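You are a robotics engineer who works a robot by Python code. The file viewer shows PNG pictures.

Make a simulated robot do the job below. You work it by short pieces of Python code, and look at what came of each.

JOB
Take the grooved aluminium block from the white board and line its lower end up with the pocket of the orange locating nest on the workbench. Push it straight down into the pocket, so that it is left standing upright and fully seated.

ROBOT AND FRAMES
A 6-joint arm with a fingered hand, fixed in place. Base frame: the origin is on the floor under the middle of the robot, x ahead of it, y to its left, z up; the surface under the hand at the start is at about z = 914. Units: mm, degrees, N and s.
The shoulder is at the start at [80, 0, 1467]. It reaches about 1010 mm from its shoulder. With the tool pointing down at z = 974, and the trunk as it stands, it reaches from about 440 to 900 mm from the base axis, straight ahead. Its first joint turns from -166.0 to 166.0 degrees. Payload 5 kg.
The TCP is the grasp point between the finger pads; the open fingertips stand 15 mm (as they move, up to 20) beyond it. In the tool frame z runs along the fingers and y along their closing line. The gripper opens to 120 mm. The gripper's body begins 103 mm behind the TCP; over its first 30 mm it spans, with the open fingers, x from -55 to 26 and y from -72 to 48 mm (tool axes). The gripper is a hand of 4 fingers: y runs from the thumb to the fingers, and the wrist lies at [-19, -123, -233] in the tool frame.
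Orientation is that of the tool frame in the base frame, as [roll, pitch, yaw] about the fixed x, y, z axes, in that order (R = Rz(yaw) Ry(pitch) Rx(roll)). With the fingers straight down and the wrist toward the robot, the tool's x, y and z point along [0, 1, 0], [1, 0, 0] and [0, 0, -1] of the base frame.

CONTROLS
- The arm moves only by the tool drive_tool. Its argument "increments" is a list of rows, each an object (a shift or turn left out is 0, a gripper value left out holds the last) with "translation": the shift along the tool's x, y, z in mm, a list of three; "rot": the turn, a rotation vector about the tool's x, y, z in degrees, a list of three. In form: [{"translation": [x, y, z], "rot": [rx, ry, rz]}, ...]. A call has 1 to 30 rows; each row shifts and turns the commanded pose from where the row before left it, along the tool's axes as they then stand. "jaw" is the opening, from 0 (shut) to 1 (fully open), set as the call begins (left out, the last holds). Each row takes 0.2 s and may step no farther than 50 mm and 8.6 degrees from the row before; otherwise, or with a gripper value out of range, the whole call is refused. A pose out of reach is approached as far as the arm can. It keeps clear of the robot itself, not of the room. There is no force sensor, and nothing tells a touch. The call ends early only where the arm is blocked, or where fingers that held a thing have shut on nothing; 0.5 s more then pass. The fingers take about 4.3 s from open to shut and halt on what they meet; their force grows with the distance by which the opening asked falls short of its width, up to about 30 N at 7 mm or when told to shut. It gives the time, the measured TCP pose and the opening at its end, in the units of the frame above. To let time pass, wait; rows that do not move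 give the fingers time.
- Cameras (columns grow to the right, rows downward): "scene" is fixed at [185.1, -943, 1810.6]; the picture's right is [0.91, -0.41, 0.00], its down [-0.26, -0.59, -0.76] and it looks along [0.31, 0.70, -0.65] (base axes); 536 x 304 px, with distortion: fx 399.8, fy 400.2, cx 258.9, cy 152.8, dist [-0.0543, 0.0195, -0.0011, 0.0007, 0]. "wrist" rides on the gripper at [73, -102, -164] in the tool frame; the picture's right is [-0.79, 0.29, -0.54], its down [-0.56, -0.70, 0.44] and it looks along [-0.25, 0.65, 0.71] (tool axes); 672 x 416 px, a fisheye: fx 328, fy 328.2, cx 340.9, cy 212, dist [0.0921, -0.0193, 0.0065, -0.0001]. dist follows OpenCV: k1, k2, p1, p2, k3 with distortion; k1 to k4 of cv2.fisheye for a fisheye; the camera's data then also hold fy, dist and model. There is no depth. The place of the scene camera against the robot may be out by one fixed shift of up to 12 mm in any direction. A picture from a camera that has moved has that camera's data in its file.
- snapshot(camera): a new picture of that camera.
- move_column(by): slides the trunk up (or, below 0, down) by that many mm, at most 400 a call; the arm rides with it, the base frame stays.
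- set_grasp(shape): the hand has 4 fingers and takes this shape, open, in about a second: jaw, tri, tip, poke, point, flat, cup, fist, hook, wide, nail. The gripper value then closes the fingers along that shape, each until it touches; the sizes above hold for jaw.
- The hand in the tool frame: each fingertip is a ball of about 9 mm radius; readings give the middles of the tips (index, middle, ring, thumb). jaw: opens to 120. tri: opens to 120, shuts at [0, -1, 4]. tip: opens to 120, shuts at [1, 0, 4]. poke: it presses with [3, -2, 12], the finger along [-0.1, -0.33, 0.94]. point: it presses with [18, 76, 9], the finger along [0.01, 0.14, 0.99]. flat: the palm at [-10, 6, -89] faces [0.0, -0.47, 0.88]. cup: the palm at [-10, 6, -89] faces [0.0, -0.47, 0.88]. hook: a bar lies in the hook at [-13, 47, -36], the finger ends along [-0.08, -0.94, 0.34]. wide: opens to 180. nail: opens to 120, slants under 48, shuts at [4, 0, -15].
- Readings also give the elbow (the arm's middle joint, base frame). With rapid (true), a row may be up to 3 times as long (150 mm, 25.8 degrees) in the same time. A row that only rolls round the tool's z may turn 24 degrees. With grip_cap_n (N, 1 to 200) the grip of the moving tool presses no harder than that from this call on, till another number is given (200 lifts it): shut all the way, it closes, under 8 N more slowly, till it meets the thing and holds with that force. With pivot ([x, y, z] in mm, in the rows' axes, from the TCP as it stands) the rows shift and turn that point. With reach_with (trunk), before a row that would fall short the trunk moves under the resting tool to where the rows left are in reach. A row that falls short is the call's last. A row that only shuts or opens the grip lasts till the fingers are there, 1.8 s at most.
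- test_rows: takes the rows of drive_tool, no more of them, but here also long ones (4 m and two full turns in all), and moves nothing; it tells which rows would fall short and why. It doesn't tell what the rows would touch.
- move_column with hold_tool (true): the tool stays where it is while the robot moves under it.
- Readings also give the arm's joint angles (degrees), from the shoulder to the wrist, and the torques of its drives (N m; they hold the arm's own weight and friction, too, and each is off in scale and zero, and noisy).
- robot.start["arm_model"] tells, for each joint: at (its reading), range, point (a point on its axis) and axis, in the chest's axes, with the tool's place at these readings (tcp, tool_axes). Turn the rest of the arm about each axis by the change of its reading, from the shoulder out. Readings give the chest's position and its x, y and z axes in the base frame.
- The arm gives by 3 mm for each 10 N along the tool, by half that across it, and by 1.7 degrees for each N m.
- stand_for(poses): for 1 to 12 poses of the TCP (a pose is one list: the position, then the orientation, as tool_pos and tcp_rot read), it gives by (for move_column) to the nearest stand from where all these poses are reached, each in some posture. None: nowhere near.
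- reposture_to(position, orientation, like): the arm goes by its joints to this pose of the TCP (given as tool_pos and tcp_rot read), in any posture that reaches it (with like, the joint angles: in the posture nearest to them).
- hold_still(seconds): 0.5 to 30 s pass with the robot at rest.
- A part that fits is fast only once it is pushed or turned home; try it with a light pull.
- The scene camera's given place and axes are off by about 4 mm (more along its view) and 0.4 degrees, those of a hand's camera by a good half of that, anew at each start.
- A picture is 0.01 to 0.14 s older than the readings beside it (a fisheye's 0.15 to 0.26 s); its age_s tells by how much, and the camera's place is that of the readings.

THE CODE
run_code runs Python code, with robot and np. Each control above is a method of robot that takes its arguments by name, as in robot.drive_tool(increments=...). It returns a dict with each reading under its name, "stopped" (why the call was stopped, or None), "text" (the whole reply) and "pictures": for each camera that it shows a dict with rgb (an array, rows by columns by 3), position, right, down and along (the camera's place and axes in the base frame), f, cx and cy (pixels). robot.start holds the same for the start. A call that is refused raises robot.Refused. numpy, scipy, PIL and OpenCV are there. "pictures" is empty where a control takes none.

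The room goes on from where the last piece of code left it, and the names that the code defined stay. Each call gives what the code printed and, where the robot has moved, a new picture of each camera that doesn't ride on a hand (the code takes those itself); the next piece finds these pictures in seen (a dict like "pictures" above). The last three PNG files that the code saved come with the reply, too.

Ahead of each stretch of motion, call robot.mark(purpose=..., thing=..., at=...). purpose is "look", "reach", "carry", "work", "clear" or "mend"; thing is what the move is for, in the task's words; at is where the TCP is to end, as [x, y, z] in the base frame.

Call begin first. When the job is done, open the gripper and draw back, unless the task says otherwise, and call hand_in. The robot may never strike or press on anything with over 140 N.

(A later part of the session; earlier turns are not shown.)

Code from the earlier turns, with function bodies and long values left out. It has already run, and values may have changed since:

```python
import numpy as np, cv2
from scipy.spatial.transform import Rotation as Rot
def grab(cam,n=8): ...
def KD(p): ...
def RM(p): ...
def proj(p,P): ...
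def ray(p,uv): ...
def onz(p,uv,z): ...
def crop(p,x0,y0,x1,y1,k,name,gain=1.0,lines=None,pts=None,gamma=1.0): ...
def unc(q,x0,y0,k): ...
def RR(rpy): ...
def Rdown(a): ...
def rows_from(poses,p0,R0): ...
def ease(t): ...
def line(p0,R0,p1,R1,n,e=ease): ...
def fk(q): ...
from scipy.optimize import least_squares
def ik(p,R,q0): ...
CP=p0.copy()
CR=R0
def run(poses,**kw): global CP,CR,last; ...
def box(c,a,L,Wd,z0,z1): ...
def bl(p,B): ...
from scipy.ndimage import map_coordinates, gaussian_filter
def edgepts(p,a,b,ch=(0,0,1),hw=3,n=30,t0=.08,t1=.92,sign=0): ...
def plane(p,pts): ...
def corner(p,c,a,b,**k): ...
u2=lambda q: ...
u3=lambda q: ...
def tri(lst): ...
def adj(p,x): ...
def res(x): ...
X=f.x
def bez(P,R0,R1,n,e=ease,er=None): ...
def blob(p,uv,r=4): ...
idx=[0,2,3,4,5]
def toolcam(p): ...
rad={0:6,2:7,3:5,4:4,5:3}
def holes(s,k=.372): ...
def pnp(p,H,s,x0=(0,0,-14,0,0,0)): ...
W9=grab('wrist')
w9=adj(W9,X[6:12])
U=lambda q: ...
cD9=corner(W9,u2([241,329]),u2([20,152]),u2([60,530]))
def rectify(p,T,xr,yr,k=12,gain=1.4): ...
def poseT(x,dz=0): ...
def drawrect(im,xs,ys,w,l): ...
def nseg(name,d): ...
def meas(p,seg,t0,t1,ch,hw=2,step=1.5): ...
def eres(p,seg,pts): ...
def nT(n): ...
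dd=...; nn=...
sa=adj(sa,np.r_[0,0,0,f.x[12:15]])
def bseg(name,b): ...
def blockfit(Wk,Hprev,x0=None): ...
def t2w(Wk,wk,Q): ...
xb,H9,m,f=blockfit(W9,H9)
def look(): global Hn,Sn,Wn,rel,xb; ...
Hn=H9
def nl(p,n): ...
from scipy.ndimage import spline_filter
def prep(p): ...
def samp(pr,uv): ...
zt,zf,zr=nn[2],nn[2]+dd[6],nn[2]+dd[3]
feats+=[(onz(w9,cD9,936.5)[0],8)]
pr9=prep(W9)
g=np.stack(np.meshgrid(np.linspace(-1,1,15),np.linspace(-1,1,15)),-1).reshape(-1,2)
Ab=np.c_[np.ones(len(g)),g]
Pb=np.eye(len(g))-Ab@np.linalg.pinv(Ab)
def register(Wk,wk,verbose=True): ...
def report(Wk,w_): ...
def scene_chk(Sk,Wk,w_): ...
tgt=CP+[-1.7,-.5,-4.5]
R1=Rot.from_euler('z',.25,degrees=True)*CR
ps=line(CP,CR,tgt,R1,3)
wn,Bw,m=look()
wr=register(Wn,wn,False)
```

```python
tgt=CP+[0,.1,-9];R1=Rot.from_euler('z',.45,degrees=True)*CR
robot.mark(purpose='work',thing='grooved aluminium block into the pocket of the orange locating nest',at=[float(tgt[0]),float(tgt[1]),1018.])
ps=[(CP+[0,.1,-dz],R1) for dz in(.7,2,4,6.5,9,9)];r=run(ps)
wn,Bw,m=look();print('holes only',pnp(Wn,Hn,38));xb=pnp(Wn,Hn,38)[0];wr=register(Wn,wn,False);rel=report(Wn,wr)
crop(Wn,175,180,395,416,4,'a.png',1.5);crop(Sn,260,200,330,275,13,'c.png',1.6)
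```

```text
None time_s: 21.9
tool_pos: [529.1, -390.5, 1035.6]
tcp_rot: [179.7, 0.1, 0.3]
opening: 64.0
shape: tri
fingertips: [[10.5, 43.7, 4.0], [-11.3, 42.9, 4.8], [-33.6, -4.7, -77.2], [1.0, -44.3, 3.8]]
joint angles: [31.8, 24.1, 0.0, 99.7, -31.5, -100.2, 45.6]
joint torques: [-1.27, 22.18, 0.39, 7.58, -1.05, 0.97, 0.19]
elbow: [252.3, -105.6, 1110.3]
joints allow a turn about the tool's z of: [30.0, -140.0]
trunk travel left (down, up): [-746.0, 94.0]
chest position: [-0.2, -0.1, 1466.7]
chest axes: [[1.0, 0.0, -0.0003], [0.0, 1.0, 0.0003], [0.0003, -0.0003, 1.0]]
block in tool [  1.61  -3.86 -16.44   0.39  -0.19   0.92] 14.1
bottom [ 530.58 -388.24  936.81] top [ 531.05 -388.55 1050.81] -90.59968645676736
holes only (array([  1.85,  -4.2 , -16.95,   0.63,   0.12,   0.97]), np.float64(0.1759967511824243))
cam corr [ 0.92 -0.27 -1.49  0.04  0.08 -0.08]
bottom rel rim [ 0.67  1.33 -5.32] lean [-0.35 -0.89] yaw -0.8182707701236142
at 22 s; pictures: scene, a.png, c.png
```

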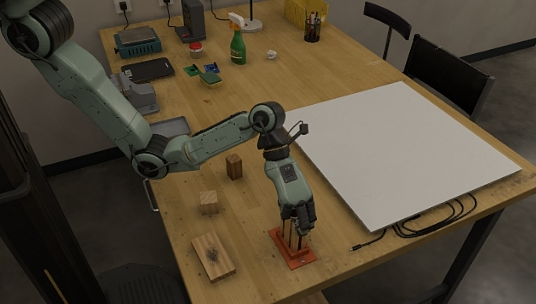

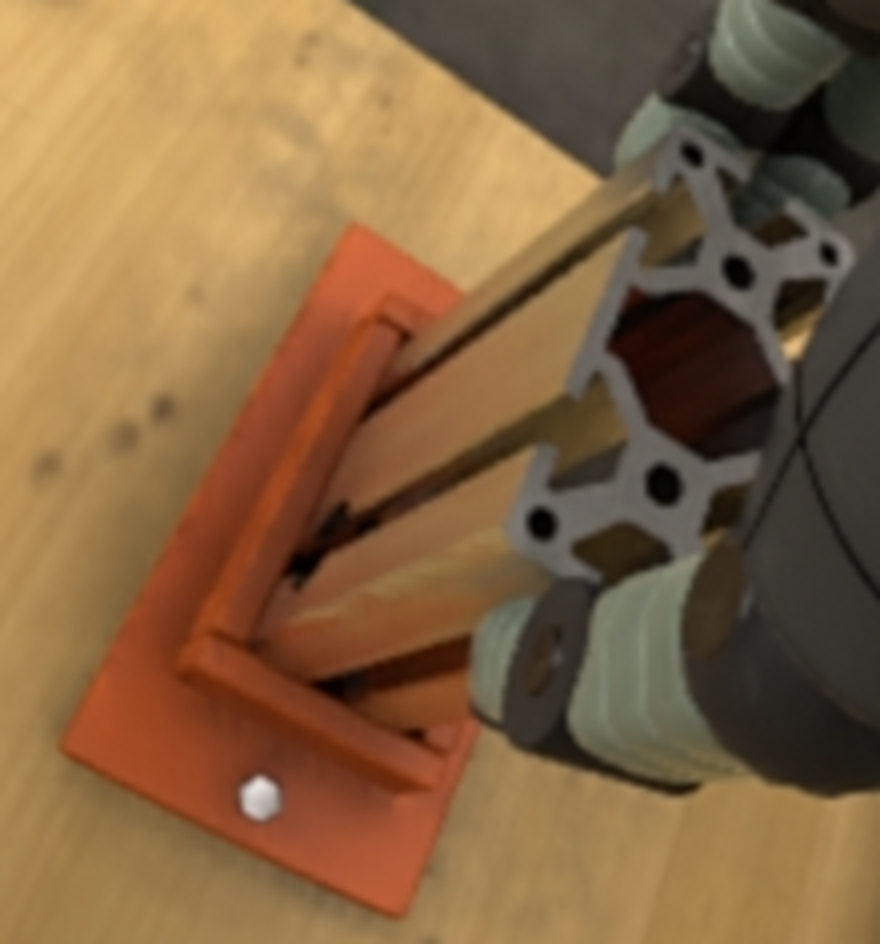

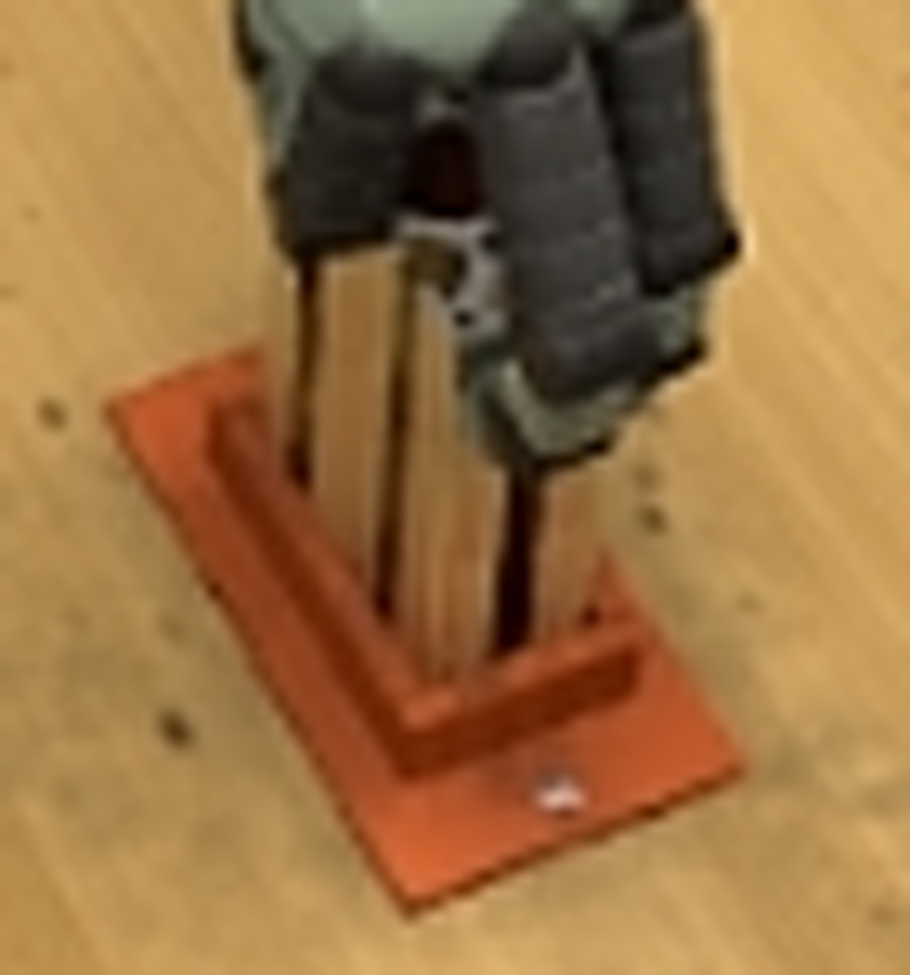

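```python
robot.mark(purpose='work',thing='grooved aluminium block into the pocket of the orange locating nest',at=[float(v) for v in CP+[0,0,-19]])
ps=[(CP+[.2,0,-dz],CR) for dz in(2,5,8.5,12,14.5,16.5,18,19,19)];r=run(ps);print(CP)
def look2():
    global Wn,Sn,Hn,xb,wr
    Wn=grab('wrist');Sn=grab('scene');wn=adj(Wn,X[6:12])
    Hn=np.array([blob(Wn,h,rad[i]) for i,h in zip(idx,Hn)]);xb,e=pnp(Wn,Hn,38);print('in tool',xb,e)
    wr=register(Wn,wn,False);report(Wn,wr)
    crop(Wn,160,170,395,416,4,'a.png',1.5,None,Hn);crop(Sn,260,200,330,275,13,'c.png',1.6)
look2()
```

```text
None time_s: 23.8
tool_pos: [529.7, -389.2, 1022.0]
tcp_rot: [179.6, -0.1, 0.6]
opening: 64.0
shape: tri
fingertips: [[10.5, 43.7, 4.0], [-10.9, 43.7, 4.1], [-33.6, -4.7, -77.2], [0.3, -43.6, 4.3]]
joint angles: [31.9, 23.1, 0.0, 98.6, -31.1, -98.0, 46.5]
joint torques: [-1.66, 17.37, 0.37, 4.54, -0.5, -0.22, -0.02]
elbow: [246.9, -98.4, 1106.4]
joints allow a turn about the tool's z of: [40.0, -150.0]
trunk travel left (down, up): [-746.0, 94.0]
chest position: [-0.8, 0.3, 1466.8]
chest axes: [[1.0, -0.0001, 0.0002], [0.0001, 1.0, 0.0], [-0.0002, 0.0, 1.0]]
[ 530.9 -390.7 1015.5]
in tool [  1.08  -3.5  -16.49   0.32  -0.14   0.08] 0.1518800368451707
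cam corr [ 1.08  0.02 -0.5  -0.03  0.18 -0.01]
bottom rel rim [ -0.48  -0.13 -21.07] lean [-0.25  0.11] yaw 0.46653336888032426
at 24 s; pictures: scene, a.png, c.png
```

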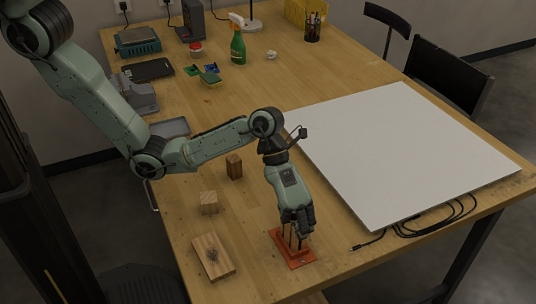

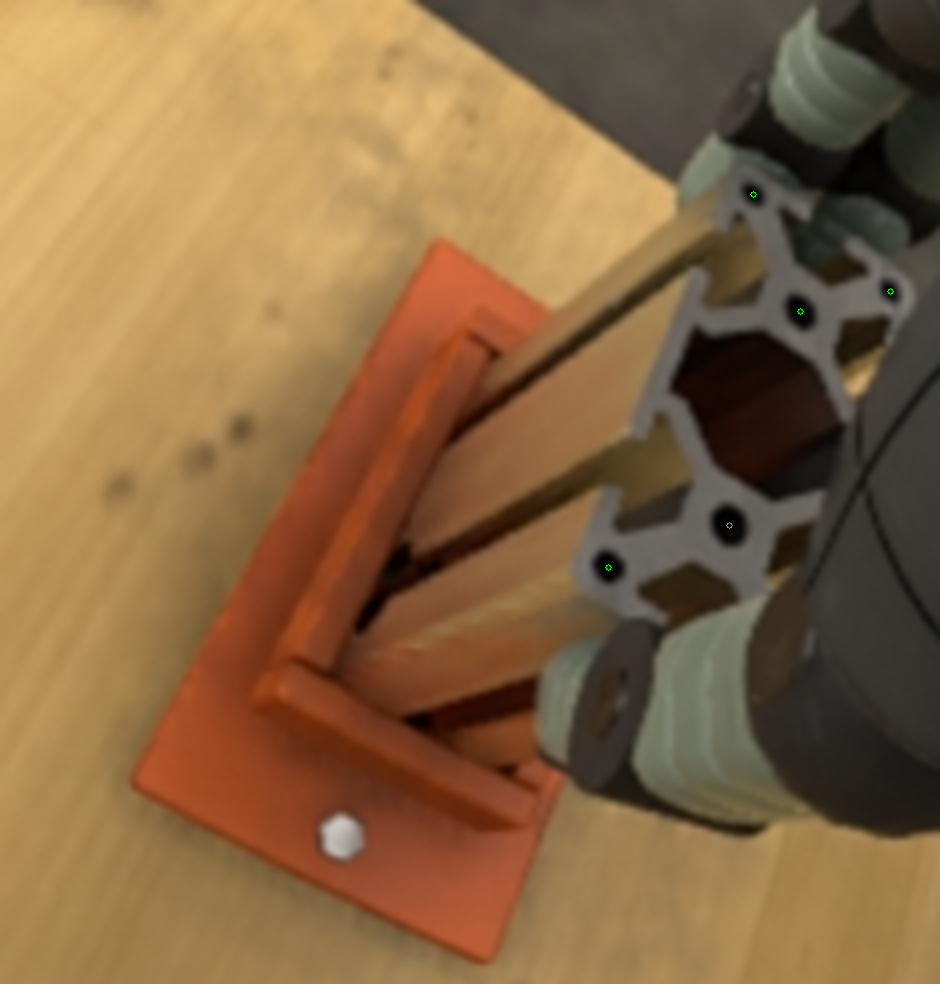

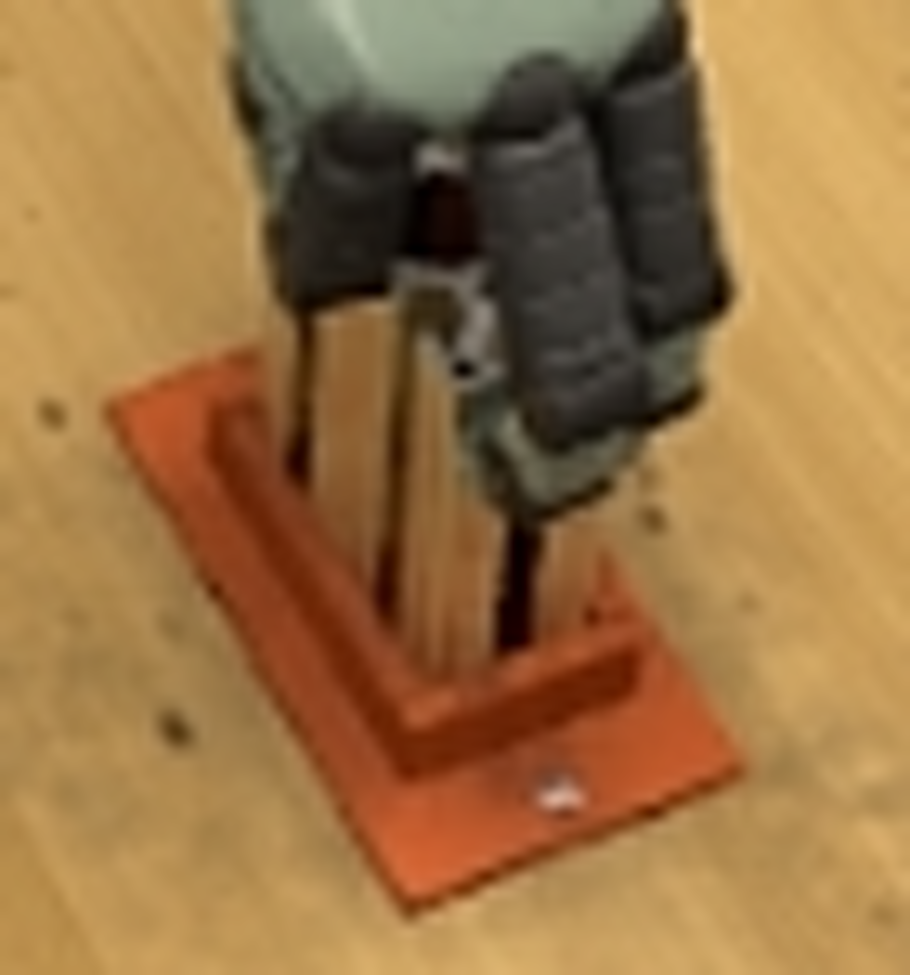

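```python
def floor_depth(p,side,t0,t1,hw,ch):
    seg=nT(nn)(nseg('floor:'+side,dd));u=proj(p,[seg[0]+(seg[1]-seg[0])*t for t in(t0,t1)])
    d=(u[1]-u[0]);nr=np.array([-d[1],d[0]]);sg=np.sign(nr@(proj(p,seg.mean(0)-[0,0,5])[0]-proj(p,seg.mean(0))[0]))
    q=edgepts(p,u[0],u[1],ch,hw,6,0,1,sign=sg);k=0 if side[1]=='x' else 1
    dr=ray(p,q);t=(seg.mean(0)[k]-p['position'][k])/dr[:,k];return zr-(p['position'][2]+t*dr[:,2])
print(floor_depth(w9,'-y',.62,.78,2.5,(0,1,1)));print(floor_depth(w9,'-x',.82,.88,2.5,(0,1,1)))
print(floor_depth(sa,'+x',.3,.8,1.3,(0,1,1)));print(floor_depth(sa,'+y',.35,.8,1.3,(0,1,1)));print(dd[3]-dd[6])
```

```text
[19.91 19.82 20.12 20.75 21.13 21.18]
[21.85 21.18 20.46 19.73 19.32 19.22]
[19.88 19.94 19.98 19.67 18.62 19.63]
[19.54 20.17 20.1  20.09 19.9  19.61]
20.642204154605942
at 24 s; pictures: none, as the robot has not moved
```

```python
robot.mark(purpose='clear',thing='grooved aluminium block',at=[531,-390,1021])
ps=[(CP+[0,0,dz],CR) for dz in(2,4,5,5.5,6)];r=run(ps,jaw=0.85)
look2()
```

```text
None time_s: 25.3
tool_pos: [529.7, -392.1, 1021.2]
tcp_rot: [179.7, -0.1, 0.6]
opening: 104.6
shape: tri
fingertips: [[12.7, 62.0, 4.5], [-10.9, 61.2, 5.1], [-33.2, -9.6, -67.1], [0.4, -62.0, 4.7]]
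joint angles: [31.9, 23.3, 0.0, 98.6, -31.1, -98.2, 46.2]
joint torques: [-1.55, 20.77, 0.45, 6.88, -0.98, 0.67, 0.13]
elbow: [248.8, -105.0, 1109.4]
joints allow a turn about the tool's z of: [40.0, -150.0]
trunk travel left (down, up): [-746.0, 94.0]
chest position: [-0.5, 0.2, 1466.7]
chest axes: [[1.0, 0.0, 0.0], [0.0, 1.0, 0.0], [0.0, 0.0, 1.0]]
in tool [  1.02  -4.13 -15.31   0.27   0.12   0.15] 0.13054907761625145
cam corr [ 0.5  -0.12  1.1   0.02  0.13 -0.  ]
bottom rel rim [ -0.31  -0.27 -21.17] lean [-0.46 -0.06] yaw 0.4541478695029936
at 25 s; pictures: scene, a.png, c.png
```

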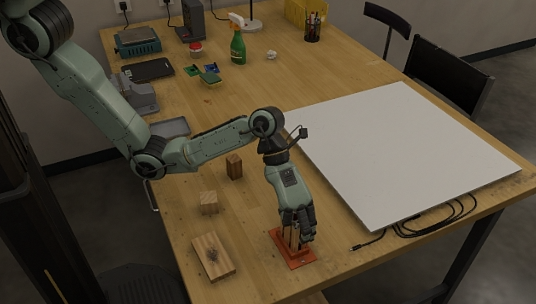

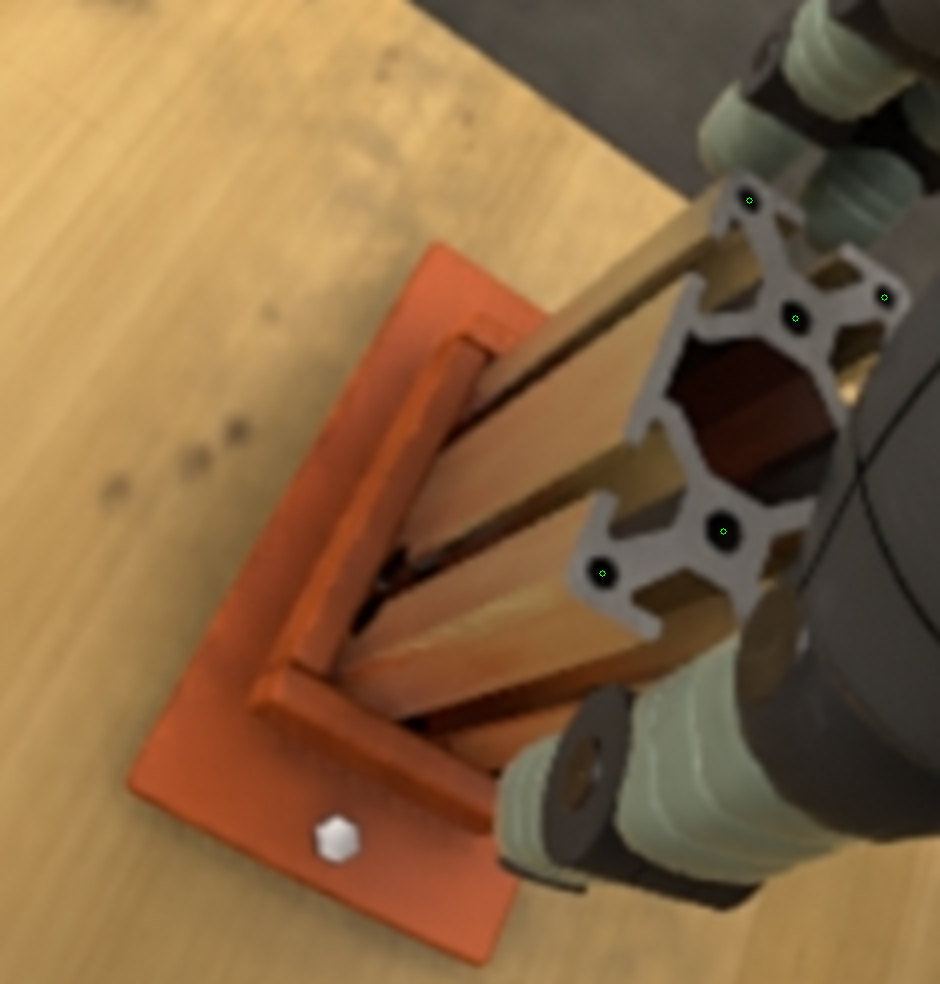

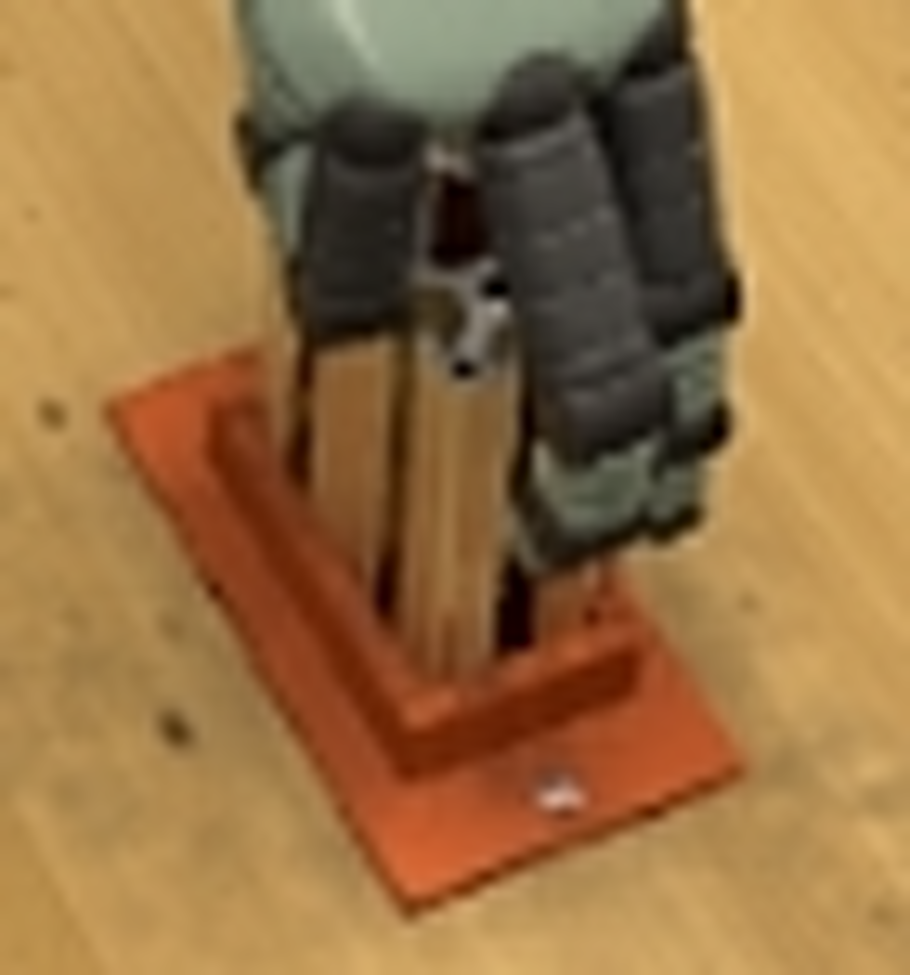

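```python
tgt=CP+[25,0,110]
ps=bez([CP,CP+[0,0,50],CP+[0,0,80],tgt],CR,CR,7)
t=robot.test_rows(increments=rows_from(ps,CP,CR))['text'];print(t)
if t.startswith('every row'):
    robot.mark(purpose='clear',thing='grooved aluminium block',at=[float(v) for v in tgt])
    r=run(ps,jaw=1.0)
Wf=grab('wrist');Sf=grab('scene')
Bf=box(nn[:2],90,75.8,37.8,zr-21,zr-21+114)
crop(Wf,0,0,672,416,2,'a.png',1.2);crop(Sf,255,170,335,275,9,'b.png',1.6,bl(sa,Bf));crop(Sf,0,0,536,304,3,'c.png',1.2)
```

```text
every row is in reach
fingertips at the last pose, as now bent (base frame): [[567.0, -453.0, 1128.0], [544.0, -452.0, 1128.0], [522.0, -382.0, 1200.0], [554.0, -329.0, 1128.0]]
None time_s: 27.1
tool_pos: [555.5, -390.9, 1132.6]
tcp_rot: [179.7, 0.0, 0.6]
opening: 113.5
shape: tri
fingertips: [[10.2, 62.8, 4.9], [-11.0, 68.9, 4.7], [-32.4, -9.5, -66.2], [0.4, -70.1, 2.3]]
joint angles: [30.5, 34.1, 0.0, 101.0, -33.6, -110.1, 39.9]
joint torques: [-1.33, 22.74, 0.43, 5.8, -0.79, 0.79, 0.13]
elbow: [304.7, -132.8, 1153.4]
joints allow a turn about the tool's z of: [10.0, -120.0]
trunk travel left (down, up): [-746.0, 94.0]
chest position: [-0.5, 0.1, 1466.7]
chest axes: [[1.0, 0.0, -0.0001], [0.0, 1.0, 0.0001], [0.0001, -0.0001, 1.0]]
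at 29 s; pictures: scene, a.png, b.png, c.png
```

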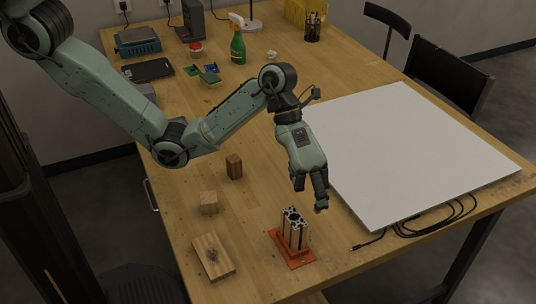

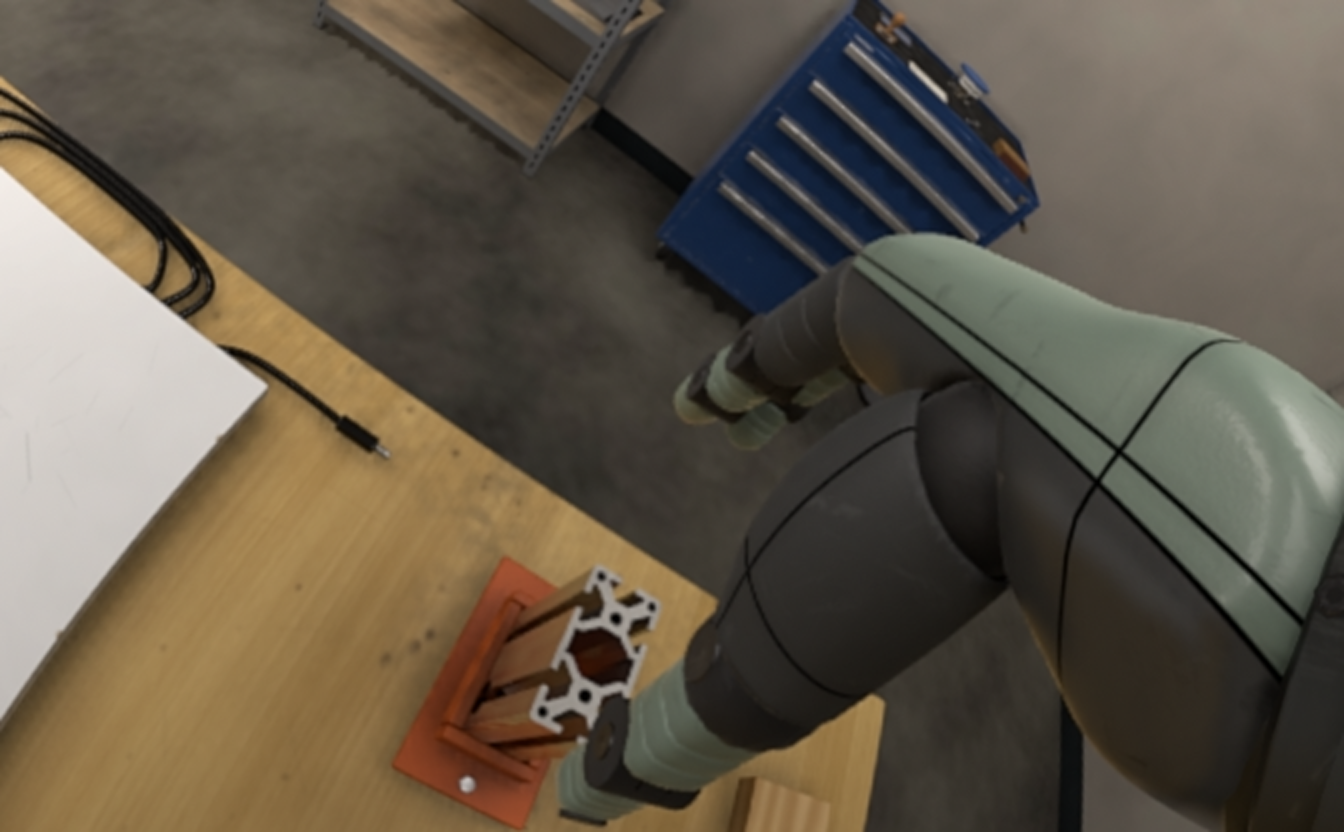

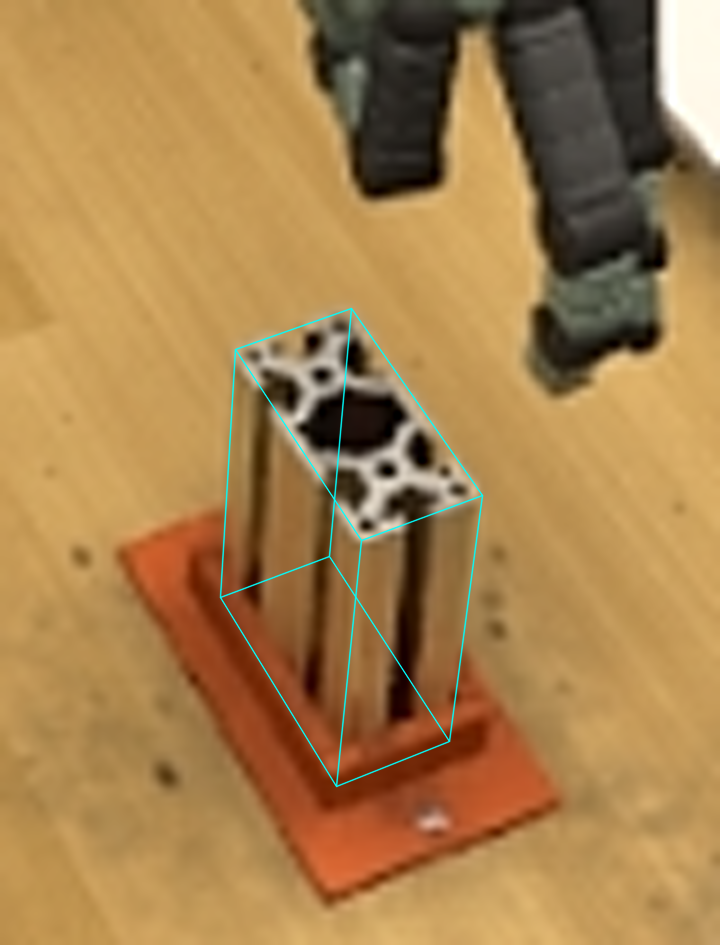

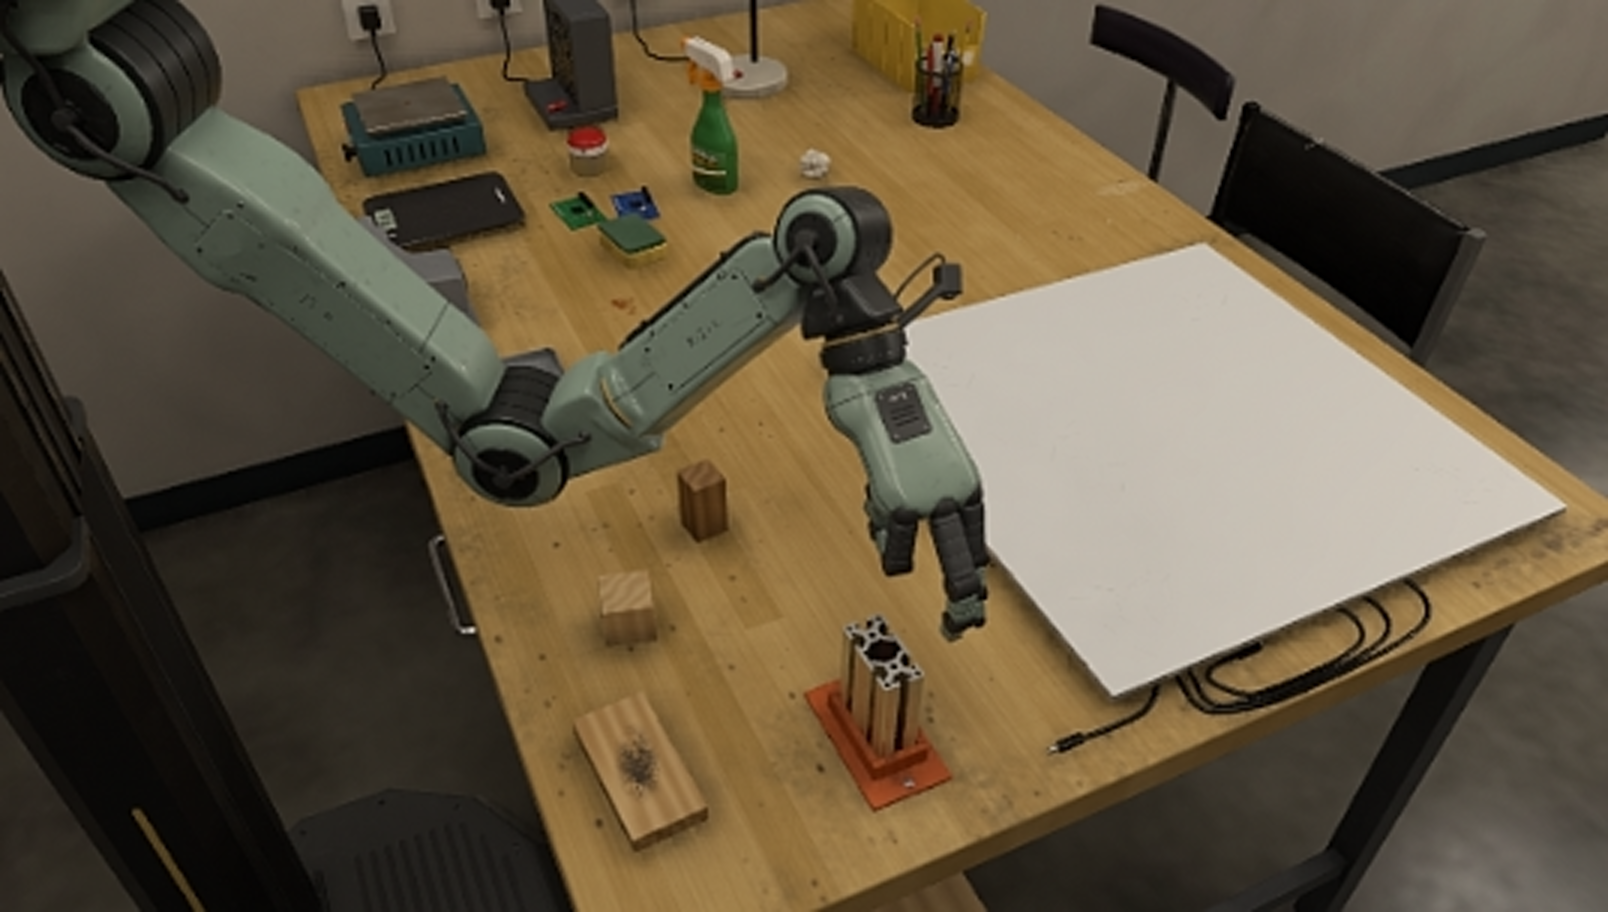

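Request:
hand_in()

```text
Handed in.
```

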